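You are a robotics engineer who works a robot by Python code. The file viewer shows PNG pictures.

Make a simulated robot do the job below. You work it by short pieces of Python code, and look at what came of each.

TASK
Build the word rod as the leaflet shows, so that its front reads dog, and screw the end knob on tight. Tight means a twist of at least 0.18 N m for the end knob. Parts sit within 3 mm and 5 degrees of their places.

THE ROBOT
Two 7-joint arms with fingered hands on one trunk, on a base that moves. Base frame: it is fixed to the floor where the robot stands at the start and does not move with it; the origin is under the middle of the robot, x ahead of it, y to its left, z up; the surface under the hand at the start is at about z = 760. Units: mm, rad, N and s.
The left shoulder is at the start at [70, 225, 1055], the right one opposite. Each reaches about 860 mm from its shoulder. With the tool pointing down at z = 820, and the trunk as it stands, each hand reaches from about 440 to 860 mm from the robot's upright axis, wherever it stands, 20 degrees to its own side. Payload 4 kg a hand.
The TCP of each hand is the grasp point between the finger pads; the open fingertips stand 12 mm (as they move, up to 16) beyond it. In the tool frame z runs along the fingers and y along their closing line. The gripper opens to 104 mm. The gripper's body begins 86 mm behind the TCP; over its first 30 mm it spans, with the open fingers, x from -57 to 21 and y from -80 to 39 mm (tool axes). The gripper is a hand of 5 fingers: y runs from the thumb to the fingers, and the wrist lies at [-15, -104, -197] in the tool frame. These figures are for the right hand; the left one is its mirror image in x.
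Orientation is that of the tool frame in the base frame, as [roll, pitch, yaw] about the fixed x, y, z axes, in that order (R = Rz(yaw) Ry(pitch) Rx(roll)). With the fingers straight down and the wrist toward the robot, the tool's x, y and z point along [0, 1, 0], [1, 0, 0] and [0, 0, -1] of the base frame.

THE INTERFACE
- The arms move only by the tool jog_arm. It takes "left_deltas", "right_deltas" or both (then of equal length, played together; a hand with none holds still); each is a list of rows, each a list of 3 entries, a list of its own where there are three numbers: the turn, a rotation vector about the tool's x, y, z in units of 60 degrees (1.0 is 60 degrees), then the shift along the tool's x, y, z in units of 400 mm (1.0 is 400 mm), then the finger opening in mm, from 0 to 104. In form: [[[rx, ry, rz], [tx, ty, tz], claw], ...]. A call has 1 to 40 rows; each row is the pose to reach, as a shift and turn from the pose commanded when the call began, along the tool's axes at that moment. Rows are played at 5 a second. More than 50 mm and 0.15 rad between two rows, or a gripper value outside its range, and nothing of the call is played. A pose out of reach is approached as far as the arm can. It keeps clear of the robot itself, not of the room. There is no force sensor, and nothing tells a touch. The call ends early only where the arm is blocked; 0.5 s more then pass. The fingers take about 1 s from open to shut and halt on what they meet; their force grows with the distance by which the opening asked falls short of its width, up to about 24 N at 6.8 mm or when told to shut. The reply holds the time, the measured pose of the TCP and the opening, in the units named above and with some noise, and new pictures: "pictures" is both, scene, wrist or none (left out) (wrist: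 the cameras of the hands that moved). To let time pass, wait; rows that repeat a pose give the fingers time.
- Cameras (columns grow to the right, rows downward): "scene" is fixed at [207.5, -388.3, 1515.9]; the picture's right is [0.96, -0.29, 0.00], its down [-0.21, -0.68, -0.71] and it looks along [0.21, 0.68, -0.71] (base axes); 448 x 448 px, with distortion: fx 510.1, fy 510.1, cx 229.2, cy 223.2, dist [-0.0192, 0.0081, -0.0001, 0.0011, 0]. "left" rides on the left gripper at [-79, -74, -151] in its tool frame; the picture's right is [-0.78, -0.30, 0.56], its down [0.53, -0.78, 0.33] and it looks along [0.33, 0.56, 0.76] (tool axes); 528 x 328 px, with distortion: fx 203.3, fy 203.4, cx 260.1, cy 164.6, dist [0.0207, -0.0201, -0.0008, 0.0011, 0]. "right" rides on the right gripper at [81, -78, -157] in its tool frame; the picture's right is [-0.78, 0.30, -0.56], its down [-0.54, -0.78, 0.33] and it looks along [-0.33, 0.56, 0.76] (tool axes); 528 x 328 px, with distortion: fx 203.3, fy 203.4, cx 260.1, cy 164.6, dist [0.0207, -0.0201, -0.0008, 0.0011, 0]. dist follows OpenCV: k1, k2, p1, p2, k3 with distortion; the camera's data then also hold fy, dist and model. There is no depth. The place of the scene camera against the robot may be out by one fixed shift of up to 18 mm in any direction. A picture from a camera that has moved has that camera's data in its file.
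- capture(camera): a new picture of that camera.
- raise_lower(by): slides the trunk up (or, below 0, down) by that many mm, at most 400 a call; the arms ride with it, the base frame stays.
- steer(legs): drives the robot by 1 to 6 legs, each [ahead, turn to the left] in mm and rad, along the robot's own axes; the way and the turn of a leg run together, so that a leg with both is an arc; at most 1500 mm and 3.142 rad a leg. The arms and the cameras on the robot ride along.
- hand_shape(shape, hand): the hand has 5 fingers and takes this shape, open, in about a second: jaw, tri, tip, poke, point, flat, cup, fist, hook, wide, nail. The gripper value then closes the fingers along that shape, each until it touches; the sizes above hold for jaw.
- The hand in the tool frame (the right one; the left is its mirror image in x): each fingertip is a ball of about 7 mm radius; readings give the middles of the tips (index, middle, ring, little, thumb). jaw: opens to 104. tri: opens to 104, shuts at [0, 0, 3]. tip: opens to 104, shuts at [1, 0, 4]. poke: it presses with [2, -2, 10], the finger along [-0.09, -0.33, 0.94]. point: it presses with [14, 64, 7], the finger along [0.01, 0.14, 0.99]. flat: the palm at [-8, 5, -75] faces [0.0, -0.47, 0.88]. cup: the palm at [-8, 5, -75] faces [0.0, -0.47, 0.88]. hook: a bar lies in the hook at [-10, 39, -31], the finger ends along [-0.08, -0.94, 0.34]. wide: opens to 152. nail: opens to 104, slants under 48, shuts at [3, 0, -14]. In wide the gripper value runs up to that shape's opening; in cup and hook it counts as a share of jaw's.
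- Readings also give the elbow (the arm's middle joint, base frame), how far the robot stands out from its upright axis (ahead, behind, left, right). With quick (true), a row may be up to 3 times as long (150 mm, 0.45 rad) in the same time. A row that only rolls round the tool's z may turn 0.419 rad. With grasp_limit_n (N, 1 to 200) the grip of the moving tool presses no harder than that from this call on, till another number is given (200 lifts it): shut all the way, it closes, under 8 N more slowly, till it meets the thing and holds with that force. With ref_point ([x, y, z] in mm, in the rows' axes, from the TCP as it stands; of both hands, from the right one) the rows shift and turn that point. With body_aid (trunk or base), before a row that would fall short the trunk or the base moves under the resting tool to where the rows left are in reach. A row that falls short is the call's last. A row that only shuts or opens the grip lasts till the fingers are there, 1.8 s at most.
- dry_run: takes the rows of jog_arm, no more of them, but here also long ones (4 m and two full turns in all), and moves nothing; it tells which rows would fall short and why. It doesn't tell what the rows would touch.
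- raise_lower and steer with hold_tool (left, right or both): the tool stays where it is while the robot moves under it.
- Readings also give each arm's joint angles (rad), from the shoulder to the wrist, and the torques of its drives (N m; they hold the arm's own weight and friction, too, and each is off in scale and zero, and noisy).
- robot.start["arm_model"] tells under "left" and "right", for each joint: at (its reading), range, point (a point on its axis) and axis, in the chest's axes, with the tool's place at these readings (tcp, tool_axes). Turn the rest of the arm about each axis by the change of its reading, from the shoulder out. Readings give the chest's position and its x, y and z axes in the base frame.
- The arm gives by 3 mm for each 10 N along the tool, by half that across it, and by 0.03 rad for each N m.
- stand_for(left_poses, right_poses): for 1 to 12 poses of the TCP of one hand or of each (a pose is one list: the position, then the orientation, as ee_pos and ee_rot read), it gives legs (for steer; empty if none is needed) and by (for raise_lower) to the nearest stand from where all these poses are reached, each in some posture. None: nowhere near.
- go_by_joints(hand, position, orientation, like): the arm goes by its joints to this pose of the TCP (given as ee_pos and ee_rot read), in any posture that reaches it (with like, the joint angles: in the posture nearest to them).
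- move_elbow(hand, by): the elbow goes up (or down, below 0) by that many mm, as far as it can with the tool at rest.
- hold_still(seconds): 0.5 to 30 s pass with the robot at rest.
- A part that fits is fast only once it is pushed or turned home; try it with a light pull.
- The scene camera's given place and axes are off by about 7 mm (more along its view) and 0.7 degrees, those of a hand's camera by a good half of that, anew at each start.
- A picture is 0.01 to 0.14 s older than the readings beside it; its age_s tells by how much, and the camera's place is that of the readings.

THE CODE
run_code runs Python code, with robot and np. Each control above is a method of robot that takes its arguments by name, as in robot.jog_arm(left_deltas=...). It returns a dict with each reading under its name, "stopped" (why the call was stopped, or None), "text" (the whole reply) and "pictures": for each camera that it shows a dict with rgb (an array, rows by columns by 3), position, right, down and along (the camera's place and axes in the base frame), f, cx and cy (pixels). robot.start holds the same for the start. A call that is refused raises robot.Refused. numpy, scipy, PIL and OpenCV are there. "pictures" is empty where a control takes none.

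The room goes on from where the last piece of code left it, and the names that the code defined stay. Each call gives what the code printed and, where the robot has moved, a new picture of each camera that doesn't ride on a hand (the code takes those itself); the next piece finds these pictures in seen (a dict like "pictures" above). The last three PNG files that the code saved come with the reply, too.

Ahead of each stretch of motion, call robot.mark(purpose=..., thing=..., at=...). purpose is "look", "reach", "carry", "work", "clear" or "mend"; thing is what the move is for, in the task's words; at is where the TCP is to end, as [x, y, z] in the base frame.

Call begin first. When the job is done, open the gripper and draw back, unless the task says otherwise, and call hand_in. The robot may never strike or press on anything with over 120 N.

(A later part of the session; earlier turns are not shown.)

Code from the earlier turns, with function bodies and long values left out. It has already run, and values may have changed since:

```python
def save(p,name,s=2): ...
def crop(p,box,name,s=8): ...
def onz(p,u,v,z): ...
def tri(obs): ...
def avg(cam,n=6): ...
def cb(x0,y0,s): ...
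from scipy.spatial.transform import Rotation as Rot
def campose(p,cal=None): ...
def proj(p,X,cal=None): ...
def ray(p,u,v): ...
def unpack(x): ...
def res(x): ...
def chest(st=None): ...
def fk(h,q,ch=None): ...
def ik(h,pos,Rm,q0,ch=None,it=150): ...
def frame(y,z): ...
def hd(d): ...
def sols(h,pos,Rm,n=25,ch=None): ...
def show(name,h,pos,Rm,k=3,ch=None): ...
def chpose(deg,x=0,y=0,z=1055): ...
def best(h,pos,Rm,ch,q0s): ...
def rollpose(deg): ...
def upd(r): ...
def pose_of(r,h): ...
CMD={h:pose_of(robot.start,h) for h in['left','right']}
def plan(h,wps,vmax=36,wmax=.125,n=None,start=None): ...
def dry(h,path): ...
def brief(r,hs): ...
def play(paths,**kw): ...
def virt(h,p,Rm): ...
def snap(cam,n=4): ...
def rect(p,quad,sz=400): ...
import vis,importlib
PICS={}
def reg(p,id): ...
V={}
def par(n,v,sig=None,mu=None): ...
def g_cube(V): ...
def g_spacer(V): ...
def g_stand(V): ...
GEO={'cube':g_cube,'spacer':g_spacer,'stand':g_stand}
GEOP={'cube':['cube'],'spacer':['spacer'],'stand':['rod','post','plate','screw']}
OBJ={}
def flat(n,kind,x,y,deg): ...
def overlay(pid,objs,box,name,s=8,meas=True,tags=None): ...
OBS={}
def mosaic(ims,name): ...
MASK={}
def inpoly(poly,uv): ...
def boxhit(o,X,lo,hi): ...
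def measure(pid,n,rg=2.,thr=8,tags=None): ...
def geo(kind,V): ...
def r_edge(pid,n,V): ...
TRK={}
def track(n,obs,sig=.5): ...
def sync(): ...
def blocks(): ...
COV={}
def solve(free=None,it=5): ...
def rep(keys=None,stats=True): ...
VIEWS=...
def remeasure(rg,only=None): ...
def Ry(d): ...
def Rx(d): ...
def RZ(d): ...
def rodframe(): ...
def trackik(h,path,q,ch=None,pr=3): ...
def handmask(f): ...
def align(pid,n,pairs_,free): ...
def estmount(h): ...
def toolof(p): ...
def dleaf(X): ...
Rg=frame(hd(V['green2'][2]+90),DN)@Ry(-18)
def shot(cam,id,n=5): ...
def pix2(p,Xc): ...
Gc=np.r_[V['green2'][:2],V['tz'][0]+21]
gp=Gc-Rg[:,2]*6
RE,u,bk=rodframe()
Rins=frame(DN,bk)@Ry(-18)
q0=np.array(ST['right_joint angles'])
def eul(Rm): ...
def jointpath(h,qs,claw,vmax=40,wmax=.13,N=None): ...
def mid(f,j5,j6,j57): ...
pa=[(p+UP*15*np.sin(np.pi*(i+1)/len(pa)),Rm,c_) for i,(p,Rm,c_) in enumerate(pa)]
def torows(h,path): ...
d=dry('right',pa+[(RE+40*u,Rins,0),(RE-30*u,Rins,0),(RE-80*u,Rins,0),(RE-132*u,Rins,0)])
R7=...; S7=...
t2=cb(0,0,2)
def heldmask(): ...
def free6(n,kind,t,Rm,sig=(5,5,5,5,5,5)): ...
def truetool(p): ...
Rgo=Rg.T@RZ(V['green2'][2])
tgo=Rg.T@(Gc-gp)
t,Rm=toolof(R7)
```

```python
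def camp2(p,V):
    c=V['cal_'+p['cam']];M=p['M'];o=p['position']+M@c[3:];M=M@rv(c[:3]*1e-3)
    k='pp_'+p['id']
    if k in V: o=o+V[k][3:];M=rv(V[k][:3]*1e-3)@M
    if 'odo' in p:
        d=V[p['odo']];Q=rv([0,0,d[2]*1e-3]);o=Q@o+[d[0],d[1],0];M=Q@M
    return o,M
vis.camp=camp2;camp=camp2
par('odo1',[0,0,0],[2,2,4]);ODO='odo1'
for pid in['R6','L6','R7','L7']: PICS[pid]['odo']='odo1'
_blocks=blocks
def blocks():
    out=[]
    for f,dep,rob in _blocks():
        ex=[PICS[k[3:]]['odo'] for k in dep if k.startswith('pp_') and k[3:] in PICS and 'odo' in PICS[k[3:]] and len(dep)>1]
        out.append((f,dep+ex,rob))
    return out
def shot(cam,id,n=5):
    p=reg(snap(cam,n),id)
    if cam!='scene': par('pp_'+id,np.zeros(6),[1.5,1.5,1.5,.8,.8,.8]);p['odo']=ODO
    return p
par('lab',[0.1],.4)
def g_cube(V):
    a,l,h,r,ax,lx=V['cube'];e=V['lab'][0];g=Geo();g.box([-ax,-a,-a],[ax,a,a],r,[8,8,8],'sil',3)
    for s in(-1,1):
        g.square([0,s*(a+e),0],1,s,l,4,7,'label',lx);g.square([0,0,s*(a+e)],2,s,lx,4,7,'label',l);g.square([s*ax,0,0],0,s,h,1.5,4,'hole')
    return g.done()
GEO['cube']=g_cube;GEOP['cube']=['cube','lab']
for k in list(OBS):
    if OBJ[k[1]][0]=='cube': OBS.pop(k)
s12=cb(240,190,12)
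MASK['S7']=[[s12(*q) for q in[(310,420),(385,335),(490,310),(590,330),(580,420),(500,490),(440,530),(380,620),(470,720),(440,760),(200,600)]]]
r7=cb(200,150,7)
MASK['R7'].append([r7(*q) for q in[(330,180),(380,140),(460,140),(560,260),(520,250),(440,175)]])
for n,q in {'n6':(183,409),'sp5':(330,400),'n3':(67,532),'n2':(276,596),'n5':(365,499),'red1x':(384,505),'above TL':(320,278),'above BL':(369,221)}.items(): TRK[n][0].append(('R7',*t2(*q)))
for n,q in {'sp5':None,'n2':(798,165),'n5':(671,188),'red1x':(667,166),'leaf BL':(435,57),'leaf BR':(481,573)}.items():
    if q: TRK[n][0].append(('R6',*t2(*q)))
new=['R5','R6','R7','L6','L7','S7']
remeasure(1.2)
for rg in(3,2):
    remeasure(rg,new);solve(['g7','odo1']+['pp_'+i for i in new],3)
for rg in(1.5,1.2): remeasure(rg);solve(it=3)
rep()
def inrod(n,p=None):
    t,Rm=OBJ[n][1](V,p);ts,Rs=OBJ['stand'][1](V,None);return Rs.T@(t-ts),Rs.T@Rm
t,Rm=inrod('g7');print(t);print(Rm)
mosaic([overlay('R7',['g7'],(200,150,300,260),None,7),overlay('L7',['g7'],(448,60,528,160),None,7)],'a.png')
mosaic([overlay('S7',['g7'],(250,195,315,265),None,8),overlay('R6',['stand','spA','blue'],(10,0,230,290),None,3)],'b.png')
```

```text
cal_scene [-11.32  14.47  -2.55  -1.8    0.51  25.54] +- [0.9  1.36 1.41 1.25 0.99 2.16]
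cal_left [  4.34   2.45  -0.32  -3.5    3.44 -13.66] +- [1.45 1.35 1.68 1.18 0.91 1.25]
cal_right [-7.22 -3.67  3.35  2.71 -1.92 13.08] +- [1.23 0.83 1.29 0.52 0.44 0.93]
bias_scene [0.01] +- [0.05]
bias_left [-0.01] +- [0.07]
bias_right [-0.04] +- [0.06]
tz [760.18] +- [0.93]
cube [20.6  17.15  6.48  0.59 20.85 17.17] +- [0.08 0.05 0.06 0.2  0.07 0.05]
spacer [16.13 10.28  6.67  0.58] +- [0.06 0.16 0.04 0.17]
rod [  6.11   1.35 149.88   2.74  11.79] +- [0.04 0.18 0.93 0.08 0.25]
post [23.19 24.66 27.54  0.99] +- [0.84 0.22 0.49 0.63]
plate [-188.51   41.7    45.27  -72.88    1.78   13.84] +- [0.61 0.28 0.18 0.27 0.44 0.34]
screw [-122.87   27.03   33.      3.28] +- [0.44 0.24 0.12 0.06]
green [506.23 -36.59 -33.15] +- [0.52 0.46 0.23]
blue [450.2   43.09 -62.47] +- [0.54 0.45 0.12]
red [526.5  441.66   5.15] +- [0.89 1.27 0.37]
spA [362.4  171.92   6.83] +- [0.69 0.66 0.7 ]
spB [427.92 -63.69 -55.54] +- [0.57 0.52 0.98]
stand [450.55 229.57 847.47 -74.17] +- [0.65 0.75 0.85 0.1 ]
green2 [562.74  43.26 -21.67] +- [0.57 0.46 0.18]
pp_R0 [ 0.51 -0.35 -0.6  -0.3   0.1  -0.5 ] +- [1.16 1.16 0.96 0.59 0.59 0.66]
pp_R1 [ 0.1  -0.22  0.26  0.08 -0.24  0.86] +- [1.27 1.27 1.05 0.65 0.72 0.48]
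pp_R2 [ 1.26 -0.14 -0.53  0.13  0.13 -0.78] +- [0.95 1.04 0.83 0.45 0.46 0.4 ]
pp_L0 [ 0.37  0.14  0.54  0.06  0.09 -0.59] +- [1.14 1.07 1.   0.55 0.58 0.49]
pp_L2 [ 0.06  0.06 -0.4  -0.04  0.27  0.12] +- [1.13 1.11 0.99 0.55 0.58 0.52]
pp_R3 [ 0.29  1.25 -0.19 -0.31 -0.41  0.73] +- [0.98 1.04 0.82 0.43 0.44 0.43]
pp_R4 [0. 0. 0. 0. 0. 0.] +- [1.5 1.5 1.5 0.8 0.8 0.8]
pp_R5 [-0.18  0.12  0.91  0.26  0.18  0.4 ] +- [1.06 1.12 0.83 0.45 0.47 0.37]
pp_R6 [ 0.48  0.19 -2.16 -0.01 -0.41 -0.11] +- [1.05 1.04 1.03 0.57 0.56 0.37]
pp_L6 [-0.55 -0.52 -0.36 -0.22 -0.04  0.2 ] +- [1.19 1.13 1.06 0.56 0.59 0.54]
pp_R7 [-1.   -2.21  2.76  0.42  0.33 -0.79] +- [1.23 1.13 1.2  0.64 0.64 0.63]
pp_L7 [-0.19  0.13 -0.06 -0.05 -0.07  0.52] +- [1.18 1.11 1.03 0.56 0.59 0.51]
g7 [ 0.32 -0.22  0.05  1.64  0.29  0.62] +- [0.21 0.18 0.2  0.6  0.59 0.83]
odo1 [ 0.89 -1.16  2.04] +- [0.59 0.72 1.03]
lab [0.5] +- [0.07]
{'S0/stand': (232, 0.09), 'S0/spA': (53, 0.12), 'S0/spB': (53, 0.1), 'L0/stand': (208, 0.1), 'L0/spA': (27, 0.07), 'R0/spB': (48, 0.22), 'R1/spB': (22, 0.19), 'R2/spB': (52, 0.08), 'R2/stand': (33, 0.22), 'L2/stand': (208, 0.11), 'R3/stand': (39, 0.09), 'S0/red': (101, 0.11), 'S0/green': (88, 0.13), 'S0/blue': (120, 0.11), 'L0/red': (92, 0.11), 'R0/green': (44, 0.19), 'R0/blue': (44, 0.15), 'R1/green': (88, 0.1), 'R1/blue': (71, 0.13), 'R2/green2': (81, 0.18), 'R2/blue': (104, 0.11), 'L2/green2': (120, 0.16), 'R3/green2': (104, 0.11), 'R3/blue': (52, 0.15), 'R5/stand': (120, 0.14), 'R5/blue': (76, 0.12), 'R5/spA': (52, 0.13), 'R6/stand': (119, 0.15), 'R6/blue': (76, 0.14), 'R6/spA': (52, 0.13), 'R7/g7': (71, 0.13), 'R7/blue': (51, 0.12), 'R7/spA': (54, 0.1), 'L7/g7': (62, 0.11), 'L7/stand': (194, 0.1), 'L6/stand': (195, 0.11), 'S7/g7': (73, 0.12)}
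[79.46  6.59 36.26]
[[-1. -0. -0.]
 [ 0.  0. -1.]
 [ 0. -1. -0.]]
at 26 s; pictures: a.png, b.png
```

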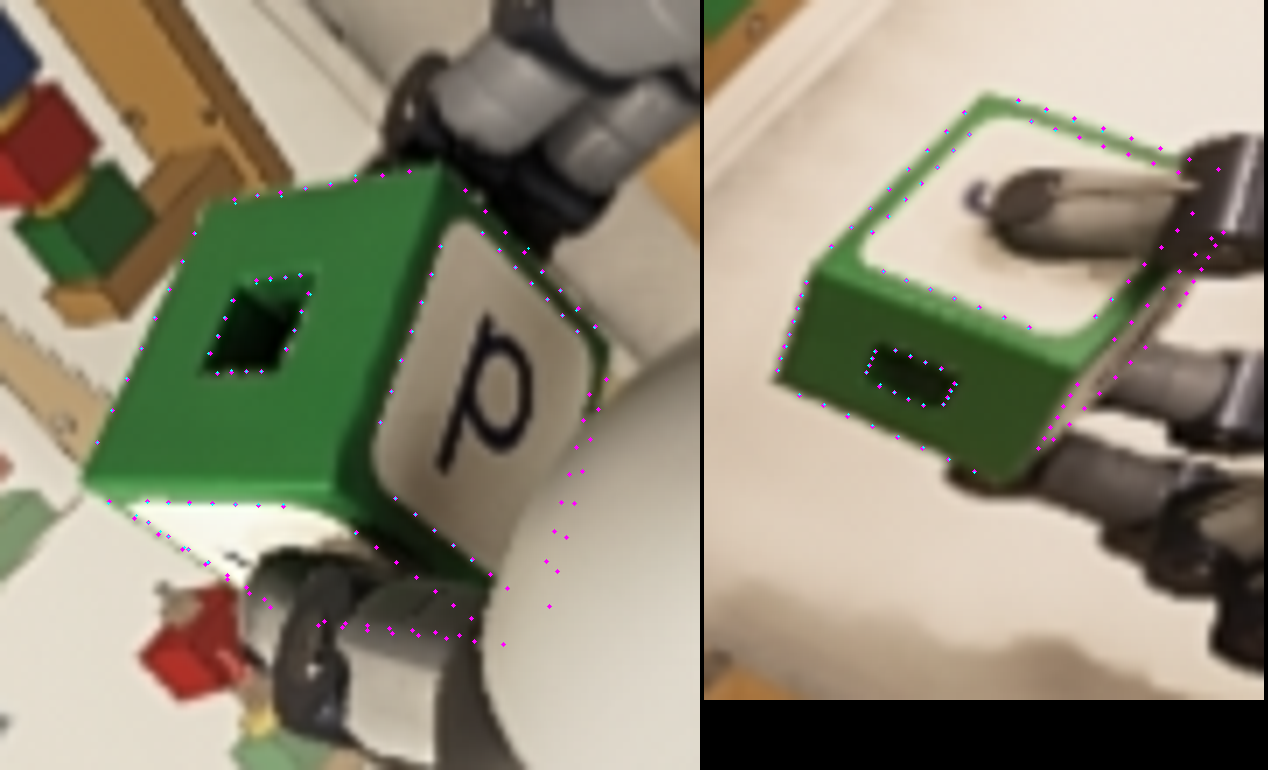

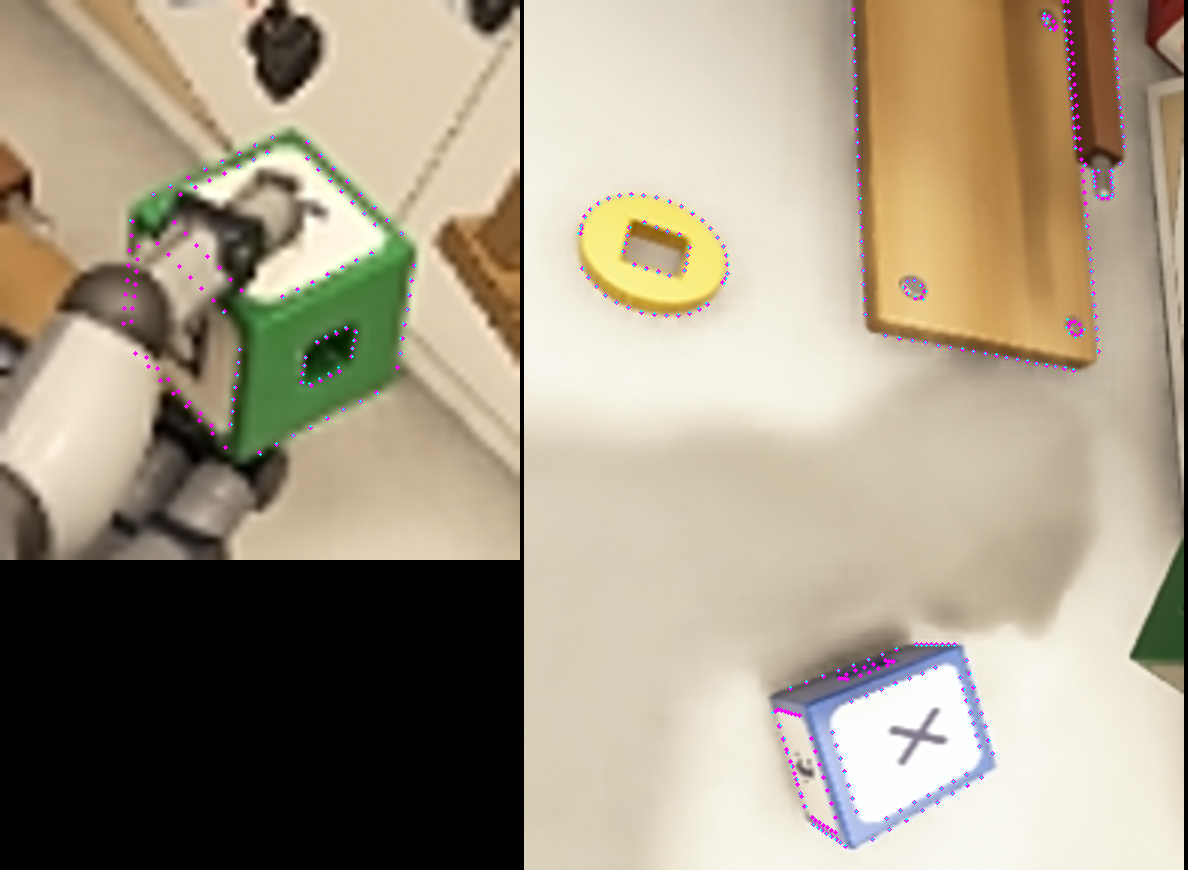

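```python
from scipy.spatial.transform import Rotation
OCT=Rot.create_group('O').as_matrix()
def misalign(n):
    t,Rm=inrod(n);Q=OCT[np.argmax([np.trace(Rm@q.T) for q in OCT])]
    return t,np.degrees(Rot.from_matrix(Rm@Q.T).as_rotvec()),Q
def target(h,n,s,dy=0,dz=0,rot=1.):
    t,Rm=OBJ[n][1](V,None);ts,Rs=OBJ['stand'][1](V,None);_,_,Q=misalign(n)
    dR=rv(rot*Rot.from_matrix(Rs@Q@Rm.T).as_rotvec());p,Rc=CMD[h]
    return ts+Rs@np.array([s,dy,dz])+dR@(p-t),dR@Rc
print(misalign('g7')[:2])
pA,RA=target('right','g7',46);pB,_=target('right','g7',28)
t_prev,R_prev=OBJ['g7'][1](V,None);c_prev=CMD['right']
r=play({'right':plan('right',[(pA,RA,0),(pB,RA,0)],vmax=13)})
def carried(n0,n1,c0,c1):
    t,Rm=OBJ[n0][1](V,None);dR=c1[1]@c0[1].T;free6(n1,OBJ[n0][0],c1[0]+dR@(t-c0[0]),dR@Rm)
carried('g7','g8',c_prev,CMD['right'])
R8=shot('right','R8');S8=shot('scene','S8');L8=shot('left','L8')
def around(pid,n,hw=40,s=7,objs=None,meas=True):
    q=pj(PICS[pid],OBJ[n][1](V,PICS[pid])[0],V)[0].astype(int);box=(q[0]-hw,q[1]-hw,q[0]+hw,q[1]+hw);print(pid,box,s)
    return overlay(pid,objs or [n],box,None,s,meas)
mosaic([around('S8','g8',40,8),around('L8','g8',40,8)],'a.png');save(R8,'b.png',2)
```

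```text
(array([79.46,  6.59, 36.26]), array([ 0.1 ,  0.  , -0.08]))
t 28.4 stopped None
right [450.9 199.1 847.7] err [-0.28 -2.95  2.59] deg [ 0.02  0.33 -0.03] w 32.4 q [1.354, 0.363, -1.747, 2.229, -2.794, 1.651, 1.726] elb [477.8, -138.0, 984.0]
S8 (np.int64(220), np.int64(189), np.int64(300), np.int64(269)) 8
L8 (np.int64(418), np.int64(105), np.int64(498), np.int64(185)) 8
at 28 s; pictures: scene, a.png, b.png
```

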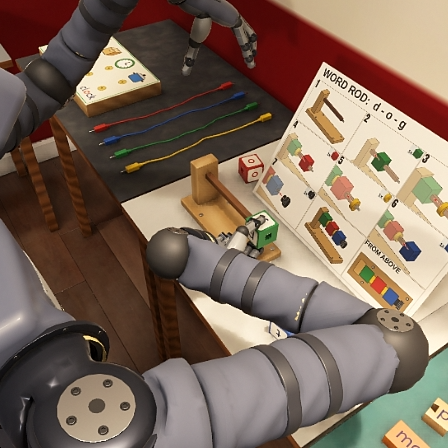

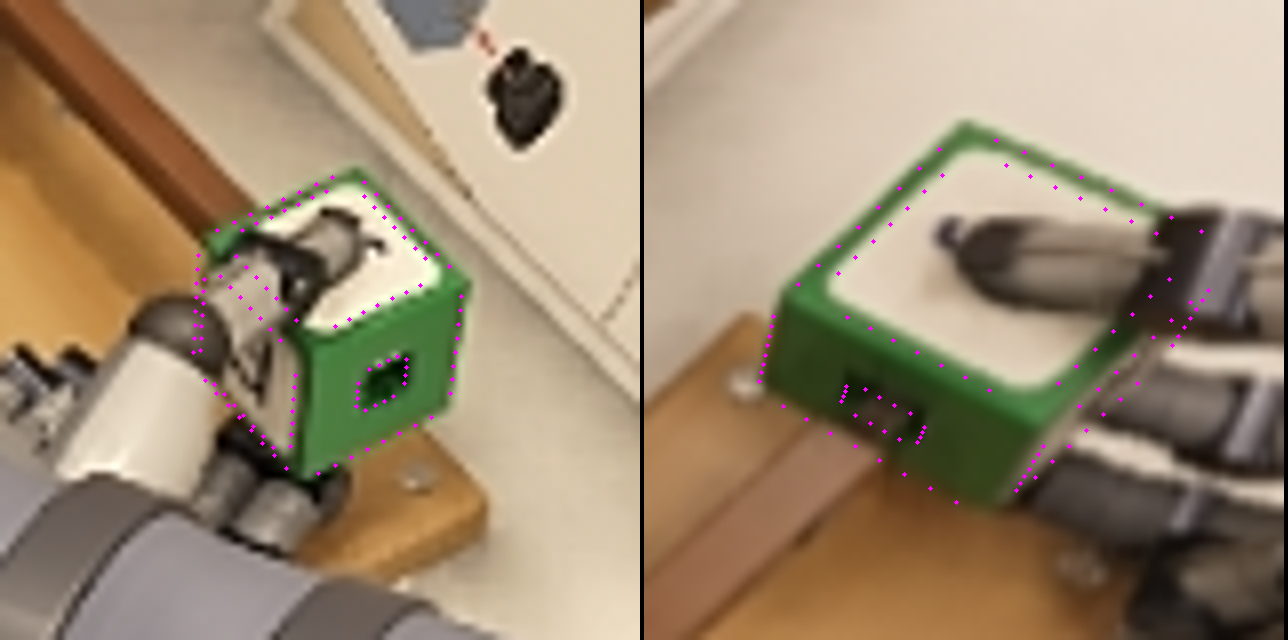

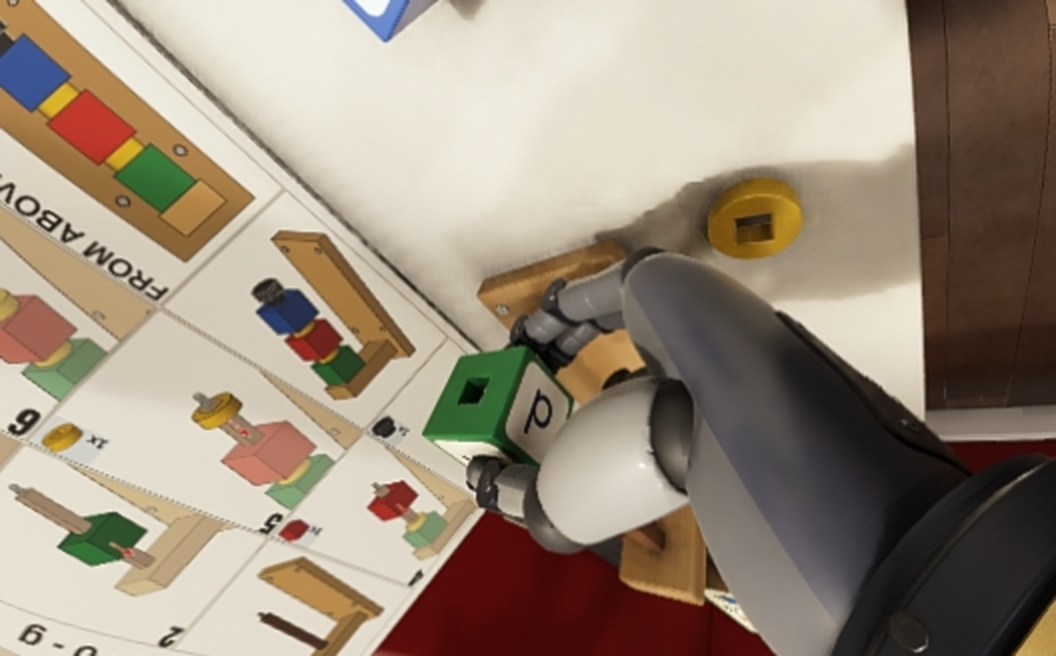

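```python
def cbx(box0,box1,s,xoff=0): return lambda X,Y:((X-xoff)/s+box0-.5,Y/s+box1-.5)
f1=cbx(220,189,8);f2=cbx(418,105,8,644)
MASK['S8']=[[f1(*q) for q in[(205,270),(245,222),(330,200),(395,235),(370,280),(310,320),(265,350),(245,410),(310,465),(280,500),(60,480),(130,300)]]]
MASK['L8','g8']=[[f2(*q) for q in[(925,210),(1160,195),(1290,190),(1290,640),(1020,520),(1005,490),(1090,385),(1130,330),(950,300)]]]
MASK['L8','stand']=[[f2(*q) for q in[(750,390),(770,270),(960,110),(1290,190),(1290,640),(1100,620),(1000,530),(850,470)]]]
MASK['R8']=[heldmask(),MASK['R7'][1]]
MASK['R8','stand']=[[t2(*q) for q in[(420,440),(460,345),(530,340),(580,400),(480,480)]]]
VIEWS.update({'S8':['g8'],'L8':['g8','stand'],'R8':['g8','spA','stand']})
for n,q in {'sp5':(216,410),'n5':(269,524),'red1x':(293,530),'above TL':(187,262),'above BL':(254,200),'n6':(23,423)}.items(): TRK[n][0].append(('R8',*t2(*q)))
def fitnew(new,objs,rgs=(3,2,1.3),full=False):
    for rg in rgs:
        remeasure(rg,new);solve(objs+['pp_'+i for i in new],3)
    if full: remeasure(1.2,new);solve(it=2)
    print({f'{a}/{b_}':(len(OBS[a,b_]['idx']),round(float(np.median(np.abs(r_edge(a,b_,V)*OBS[a,b_]['sig']))),2)) for a,b_ in OBS if a in new})
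fitnew(['S8','L8','R8'],['g8']);print(misalign('g8')[:2],COV['g8'])
fitnew(['S8','L8','R8'],['g8'],(1.2,),True);print(misalign('g8')[:2]);rep(['pp_R8','pp_L8','cal_right','stand','odo1'],False)
def subsets(n,pids):
    sv=V[n].copy()
    for drop in pids:
        o=OBS.pop((drop,n));solve([n],3);print('without',drop,misalign(n)[:2]);OBS[drop,n]=o;V[n]=sv.copy()
subsets('g8',['S8','L8','R8'])
mosaic([around('S8','g8',40,8),around('L8','g8',40,8)],'a.png');overlay('R8',['g8','stand','spA'],(200,70,420,310),'b.png',5);
```

```text
{'S8/g8': (76, 0.08), 'L8/g8': (66, 0.14), 'L8/stand': (154, 0.1), 'R8/g8': (71, 0.06), 'R8/spA': (52, 0.22), 'R8/stand': (65, 0.24)}
(array([28.89,  0.53,  0.95]), array([-0.58,  1.38, -0.24])) [0.2  0.17 0.18 0.09 0.14 0.14]
{'S8/g8': (76, 0.09), 'L8/g8': (66, 0.13), 'L8/stand': (154, 0.09), 'R8/g8': (71, 0.06), 'R8/spA': (52, 0.2), 'R8/stand': (65, 0.15)}
(array([28.84,  0.49,  0.99]), array([-0.56,  1.43, -0.26]))
pp_R8 [ 0.28  1.35 -1.56 -0.78 -0.44  0.22] +- [1.12 1.04 1.1  0.51 0.53 0.51]
pp_L8 [ 0.06 -0.46  0.02 -0.09  0.02  0.06] +- [1.19 1.1  0.99 0.52 0.56 0.52]
cal_right [-6.89 -3.71  3.23  2.86 -1.92 12.84] +- [0.94 0.77 1.13 0.45 0.38 0.86]
stand [450.43 229.52 847.64 -74.11] +- [0.6  0.7  0.72 0.08]
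odo1 [ 0.6  -1.11  1.63] +- [0.54 0.69 0.96]
without S8 (array([28.85,  0.49,  0.98]), array([-0.58,  1.36, -0.26]))
without L8 (array([28.85,  0.51,  0.99]), array([-0.55,  1.46, -0.29]))
without R8 (array([28.81,  0.51,  0.93]), array([-0.49,  1.6 , -0.22]))
S8 (np.int64(220), np.int64(188), np.int64(300), np.int64(268)) 8
L8 (np.int64(419), np.int64(104), np.int64(499), np.int64(184)) 8
at 28 s; pictures: a.png, b.png
```

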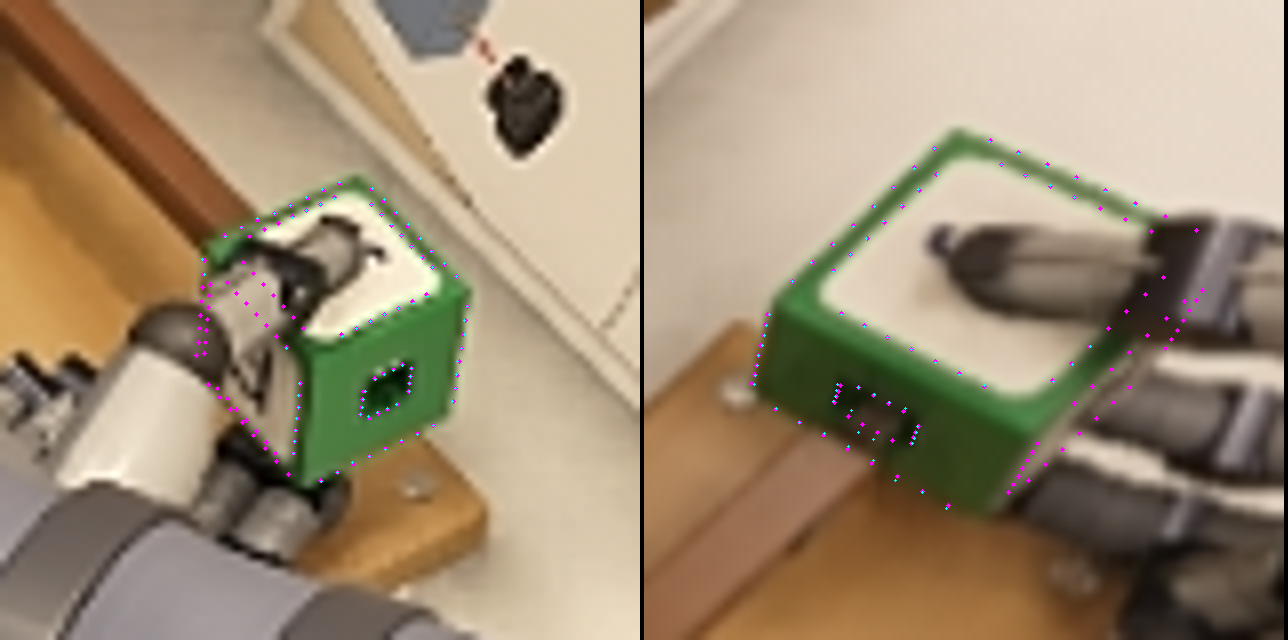

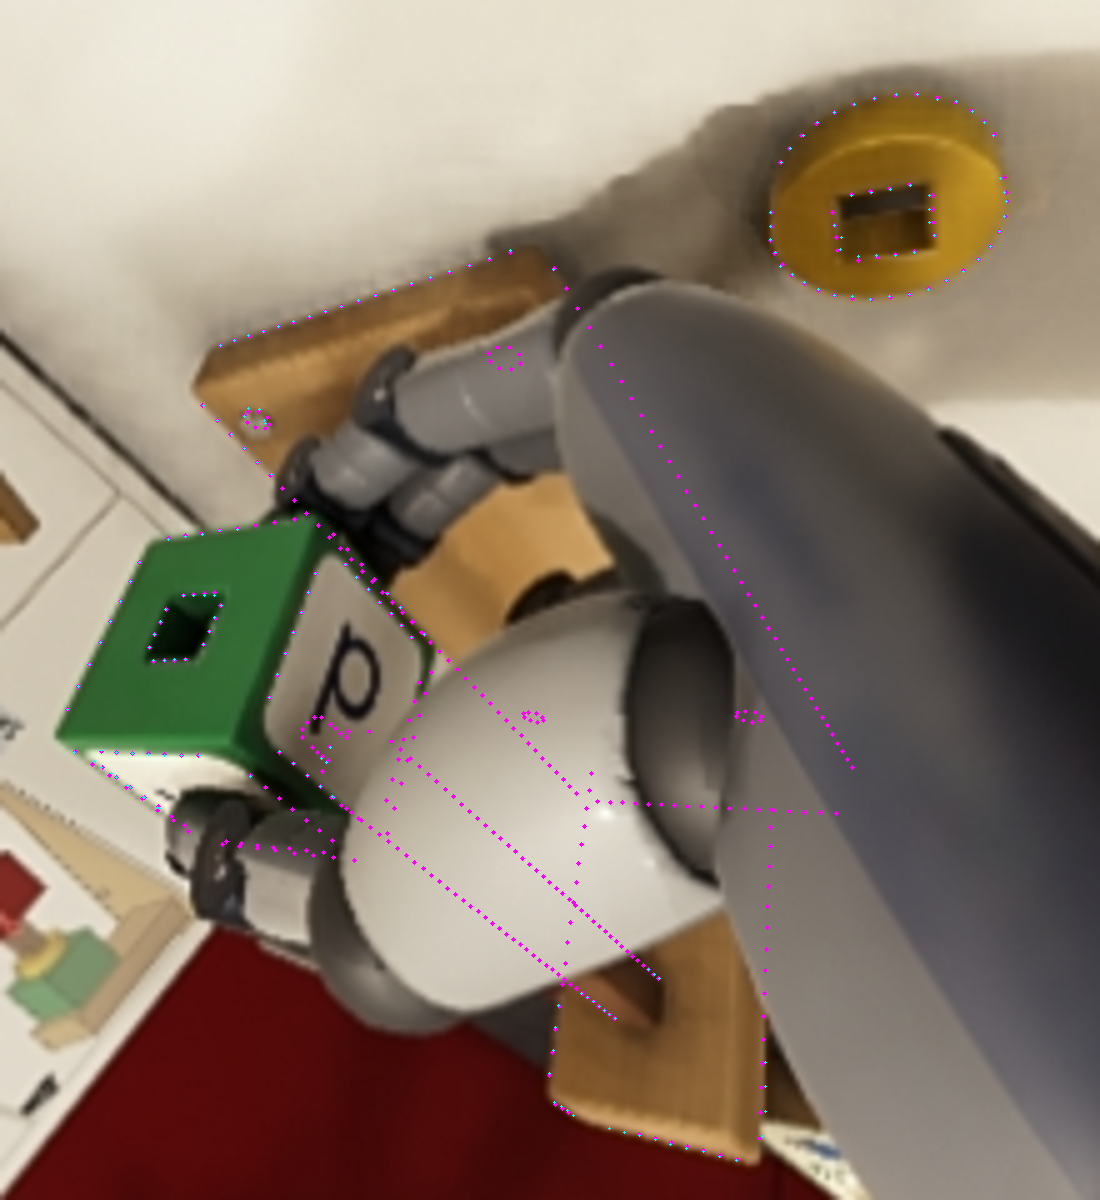

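```python
pA,RA=target('right','g8',26);pB,_=target('right','g8',10)
c_prev=CMD['right']
path=[(pA,RA,0)]+[(pA+(pB-pA)*f,RA,0) for f in(.08,.2,.36,.56,.78,1)]
r=play({'right':path});print(r['right_fingertips'],r['right_joint torques'])
carried('g8','g9',c_prev,CMD['right'])
def trio(k,n): 
    return shot('right',f'R{k}'),shot('scene',f'S{k}'),shot('left',f'L{k}')
def shiftmask(src,dst,n0,n1,key0=None,key1=None):
    d=pj(PICS[dst],OBJ[n1][1](V,None)[0],V)[0]-pj(PICS[src],OBJ[n0][1](V,None)[0],V)[0]
    MASK[key1 or dst]=[(np.array(m)+d).tolist() for m in MASK[key0 or src]]
trio(9,'g9')
shiftmask('S8','S9','g8','g9');shiftmask('L8','L9','g8','g9',('L8','g8'),('L9','g9'));shiftmask('L8','L9','g8','g9',('L8','stand'),('L9','stand'));MASK['R9']=MASK['R8'];MASK['R9','stand']=MASK['R8','stand']
VIEWS.update({'S9':['g9'],'L9':['g9','stand'],'R9':['g9','spA','stand']})
mosaic([around('S9','g9',40,8),around('L9','g9',40,8)],'a.png')
fitnew(['S9','L9','R9'],['g9']);print(misalign('g9')[:2])
mosaic([around('S9','g9',40,8),around('L9','g9',40,8)],'b.png');overlay('R9',['g9'],(200,70,420,310),'c.png',4);
```

```text
t 30.1 stopped None
right [444.5 217.3 846.5] err [-1.1  -2.62  2.5 ] deg [-0.13  0.12 -0.18] w 31.9 q [1.447, 0.265, -1.845, 2.166, -2.738, 1.635, 1.819] elb [479.1, -102.3, 1011.8]
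[[8.4, 24.0, 4.0], [-8.2, 23.2, 3.8], [-24.6, -4.4, -64.9], [-36.7, -5.6, -70.8], [1.1, -27.3, 2.9]] [13.68, -0.37, 6.31, 0.88, -0.65, 0.11, -0.01]
S9 (np.int64(214), np.int64(182), np.int64(294), np.int64(262)) 8
L9 (np.int64(408), np.int64(114), np.int64(488), np.int64(194)) 8
{'S9/g9': (75, 0.11), 'L9/g9': (61, 0.14), 'L9/stand': (136, 0.1), 'R9/g9': (72, 0.1), 'R9/spA': (54, 0.14), 'R9/stand': (70, 0.15)}
(array([ 9.56, -0.42, -0.38]), array([ 0.37, -0.85, -0.75]))
S9 (np.int64(213), np.int64(183), np.int64(293), np.int64(263)) 8
L9 (np.int64(408), np.int64(115), np.int64(488), np.int64(195)) 8
at 30 s; pictures: scene, a.png, b.png, c.png
```

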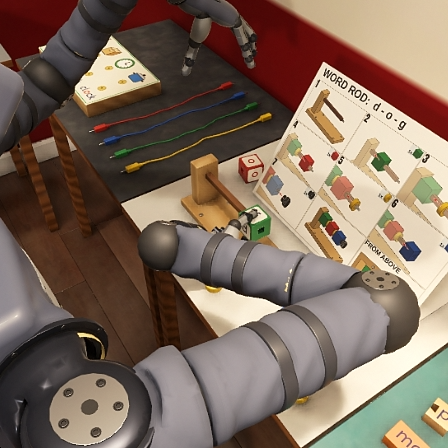

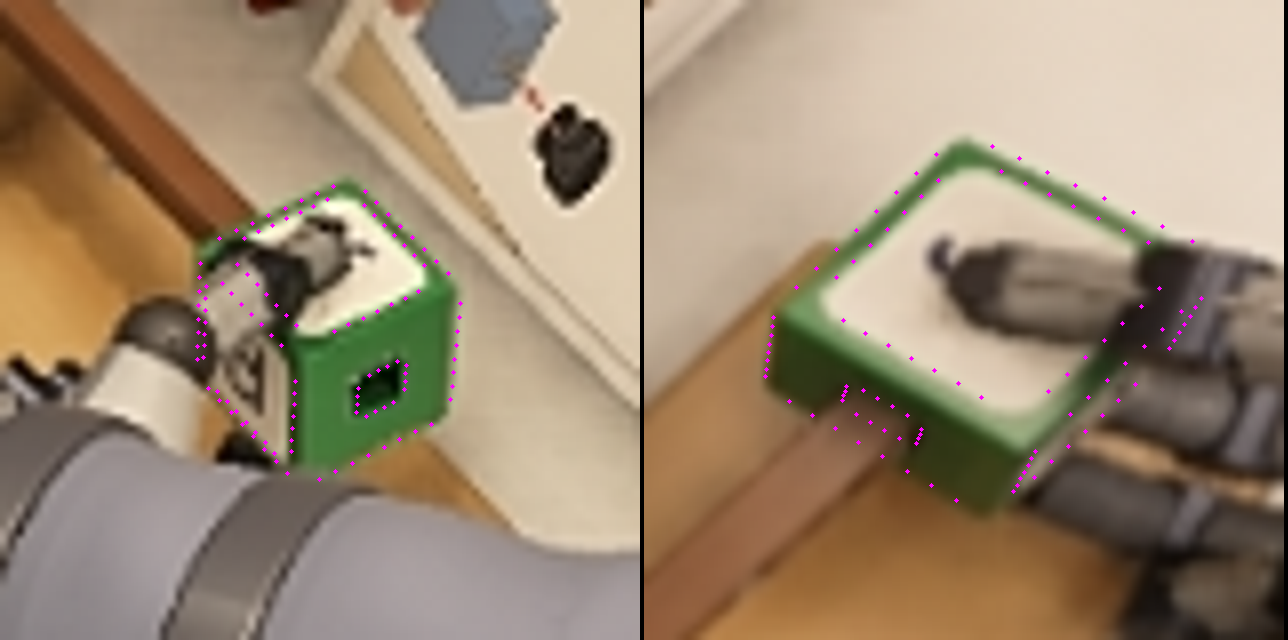

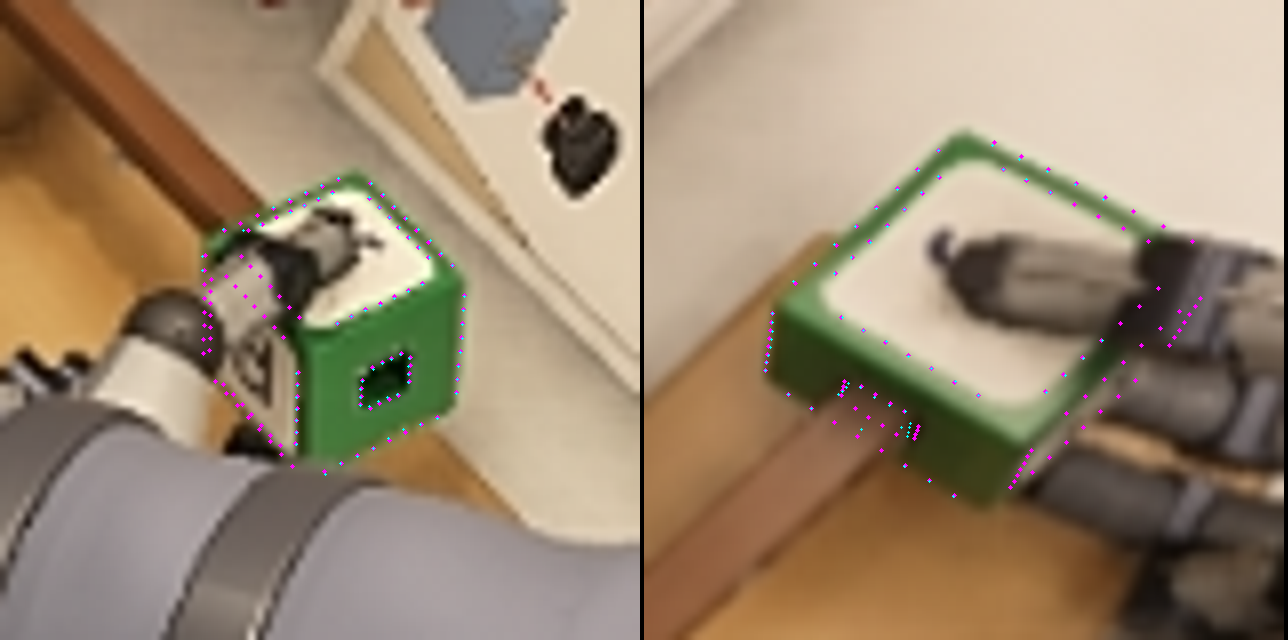

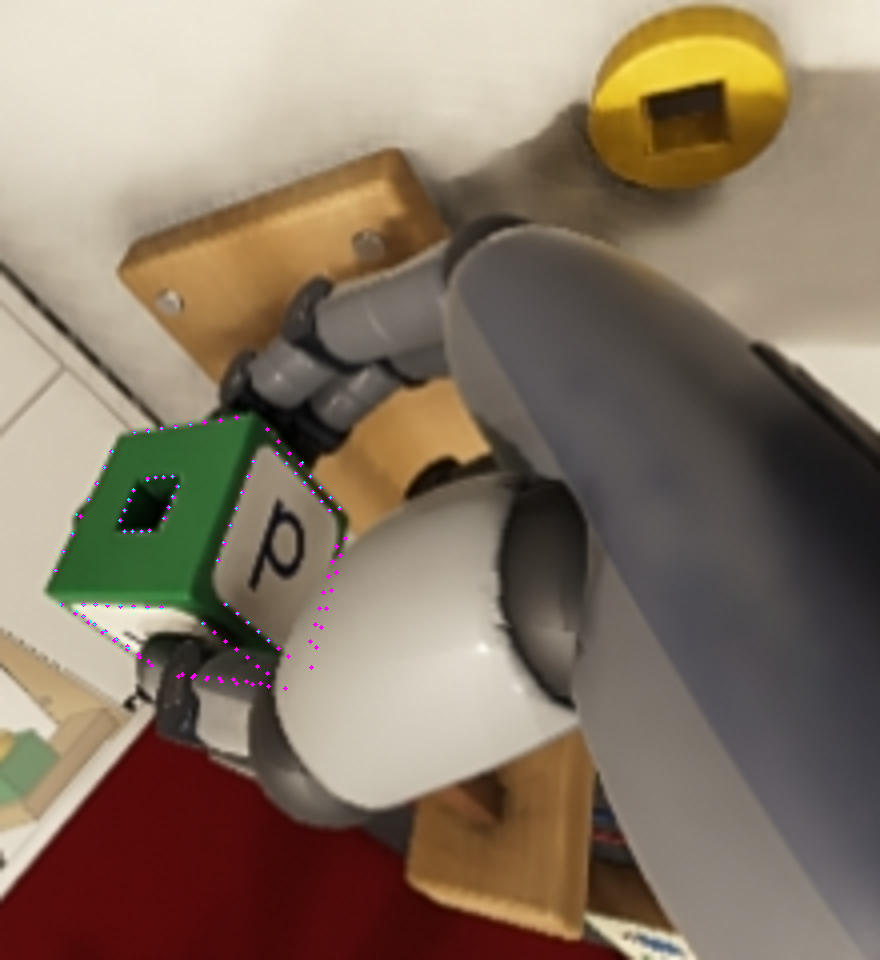

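```python
pA,RA=target('right','g9',-10,rot=.6);pB,_=target('right','g9',-120,rot=.6);pC,_=target('right','g9',-130,rot=.6)
c_prev=CMD['right']
path=plan('right',[(pA,RA,0),(pB,RA,0)],vmax=17)
path=path[:-1]+[(pB+(pC-pB)*f,RA,0) for f in(.2,.7,1)]
d=dry('right',path)
r=play({'right':path});print(r['right_fingertips'],r['right_joint torques'])
carried('g9','g10',c_prev,CMD['right'])
trio(10,'g10')
mosaic([around('S10','g10',40,8,['g10','stand']),around('L10','g10',40,8,['g10','stand'])],'a.png');overlay('R10',['g10'],(100,70,420,310),'c.png',4);
```

```text
every row is in reach
right fingertips at the last pose, as now bent (base frame): [[416.0, 348.0, 822.0], [406.0, 361.0, 823.0], [339.0, 335.0, 850.0], [328.0, 342.0, 852.0], [411.0, 354.0, 873.0]]
t 32.8 stopped None
right [407.4 349.7 847.4] err [-0.37 -4.53  2.98] deg [ 0.05  0.19 -0.11] w 31.9 q [1.332, -0.101, -1.696, 1.724, -2.737, 1.623, 1.667] elb [423.7, 2.9, 974.2]
[[9.6, 24.2, 4.4], [-8.2, 24.1, 4.0], [-24.6, -4.4, -64.9], [-36.7, -5.6, -70.8], [1.1, -27.3, 2.9]] [16.13, -4.32, 7.69, 1.0, -1.61, -0.8, -0.13]
S10 (np.int64(172), np.int64(139), np.int64(252), np.int64(219)) 8
L10 (np.int64(334), np.int64(182), np.int64(414), np.int64(262)) 8
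at 33 s; pictures: scene, a.png, c.png
```

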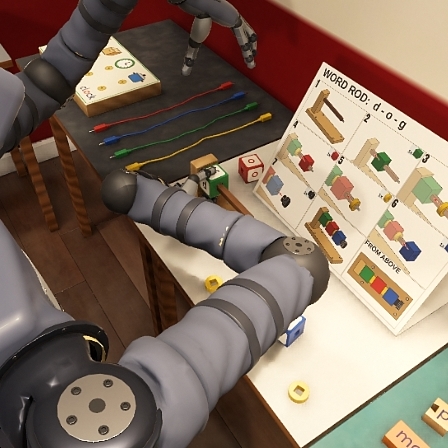

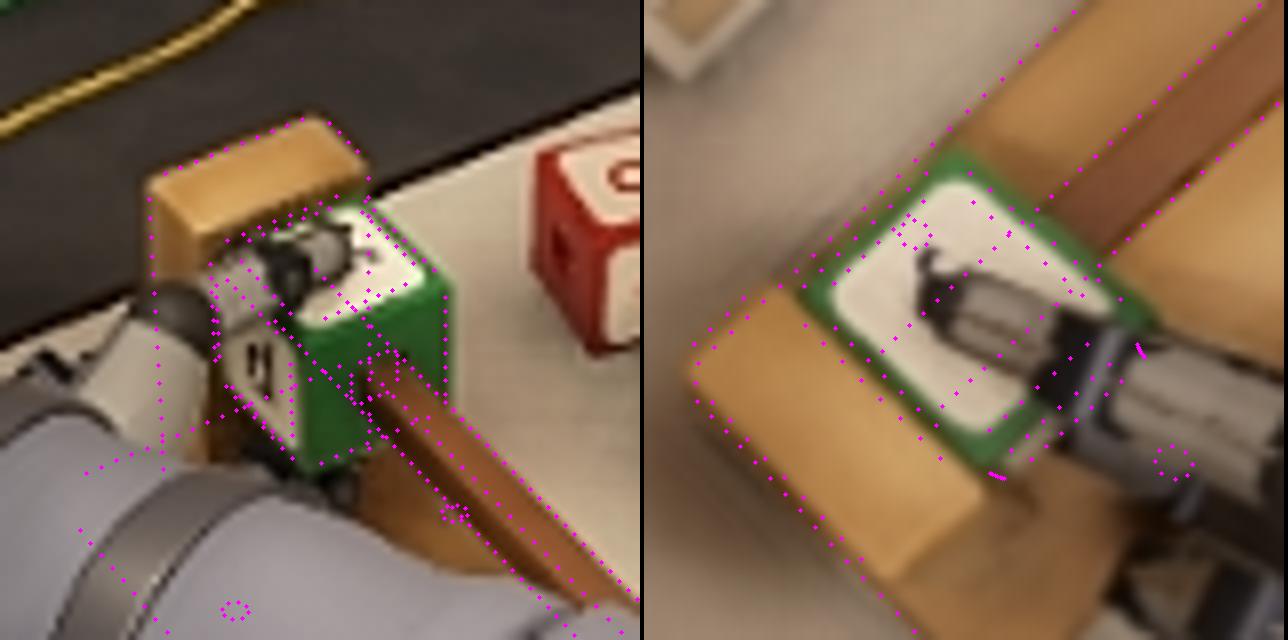

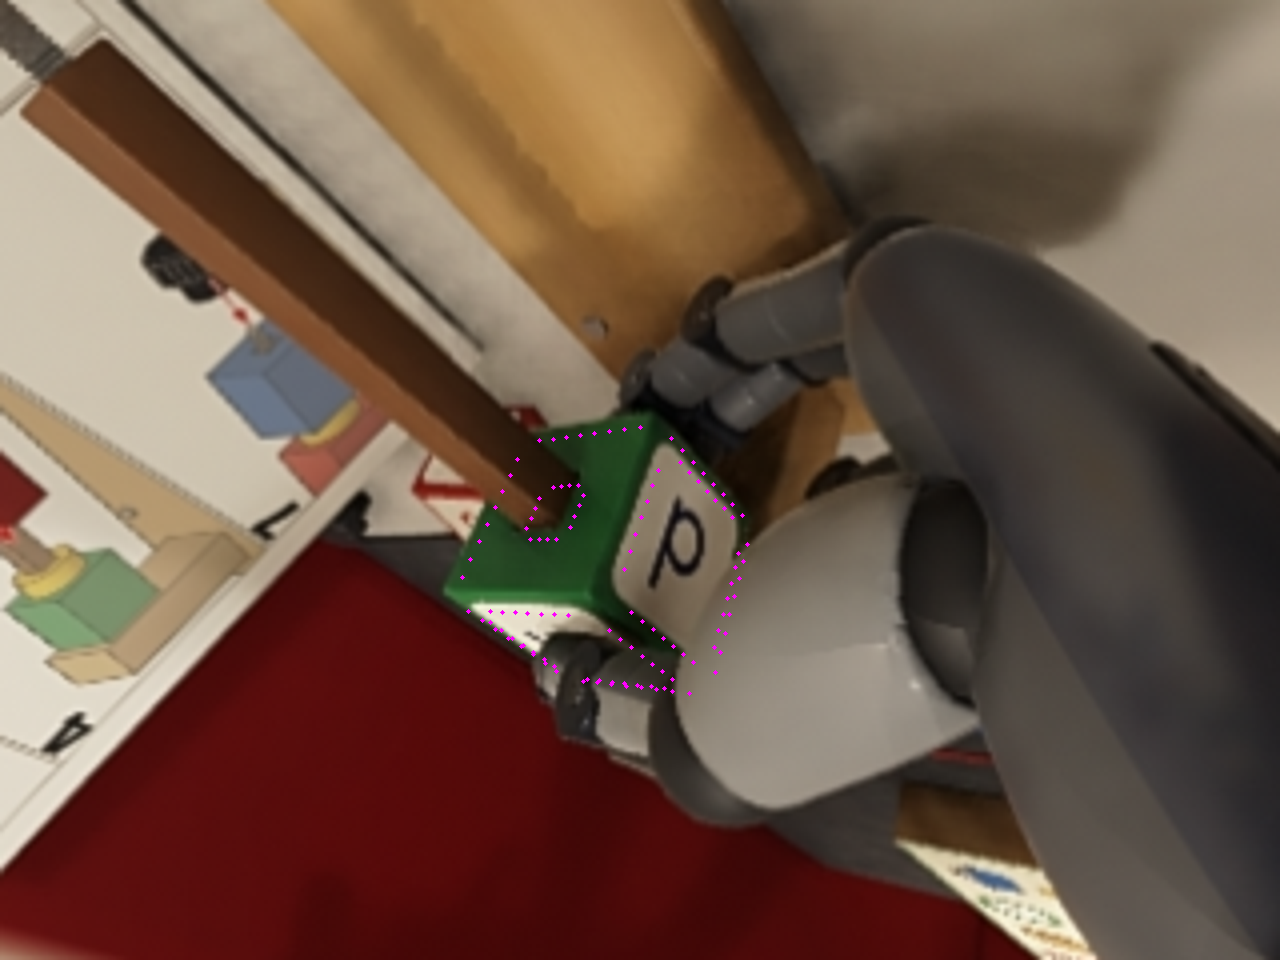

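```python
V['g10'][3:]+=3*u
f1=cbx(172,139,8);f2=cbx(334,182,8,644);f3=cbx(100,70,4)
MASK['S10']=[[f1(*q) for q in[(205,270),(240,225),(330,210),(385,235),(370,280),(310,320),(265,350),(245,410),(310,465),(280,500),(60,480),(130,300)]],[f1(*q) for q in[(345,395),(400,345),(470,420),(430,470)]]]
MASK['L10']=[[f2(*q) for q in[(905,245),(1060,290),(1290,350),(1290,640),(1080,640),(1130,510),(1040,430),(920,330)]]]
MASK['L10','stand']=[[f2(*q) for q in[(780,290),(960,130),(1180,320),(980,490)]]]
MASK['R10']=MASK['R8'];MASK['R10','stand']=MASK['R8','stand']+[[f3(*q) for q in[(430,590),(500,450),(650,400),(800,380),(900,400),(900,800),(600,760)]]]
MASK['R10','g10']=[[f3(*q) for q in[(470,480),(510,410),(590,470),(550,545)]]]
VIEWS.update({'S10':['g10'],'L10':['g10','stand'],'R10':['g10','stand']})
fitnew(['S10','L10','R10'],['g10'],full=True);print(misalign('g10')[:2]);rep(['rod','post','cube','stand','cal_right','pp_R10','pp_L10'],False)
mosaic([around('S10','g10',40,8,['g10','stand']),around('L10','g10',40,8,['g10','stand'])],'a.png');overlay('R10',['g10','stand'],(40,20,320,260),'c.png',5);
crop(R10:=PICS['R10'],(160,160,240,230),'b.png',12)
```

```text
{'S10/g10': (55, 0.08), 'L10/g10': (44, 0.07), 'L10/stand': (152, 0.09), 'R10/g10': (51, 0.13), 'R10/stand': (127, 0.1)}
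(array([-127.02,    0.16,    0.56]), array([ 0.37, -0.19, -0.13]))
rod [  6.16   1.58 149.26   2.73  11.65] +- [0.04 0.15 0.68 0.06 0.15]
post [23.39 24.69 28.24  1.29] +- [0.62 0.19 0.2  0.59]
cube [20.58 17.12  6.52  0.58 20.82 17.14] +- [0.07 0.04 0.05 0.17 0.06 0.04]
stand [450.25 229.08 847.66 -74.01] +- [0.57 0.58 0.63 0.07]
cal_right [-6.66 -4.02  2.49  2.72 -1.82 13.18] +- [0.75 0.71 0.98 0.39 0.34 0.8 ]
pp_R10 [ 0.7  -0.65  0.01  0.46  0.61  0.34] +- [1.03 1.11 1.16 0.43 0.52 0.4 ]
pp_L10 [-0.16  0.04 -0.29  0.21 -0.15 -0.23] +- [1.11 1.08 1.02 0.47 0.51 0.5 ]
S10 (np.int64(173), np.int64(140), np.int64(253), np.int64(220)) 8
L10 (np.int64(335), np.int64(181), np.int64(415), np.int64(261)) 8
at 33 s; pictures: a.png, c.png, b.png
```

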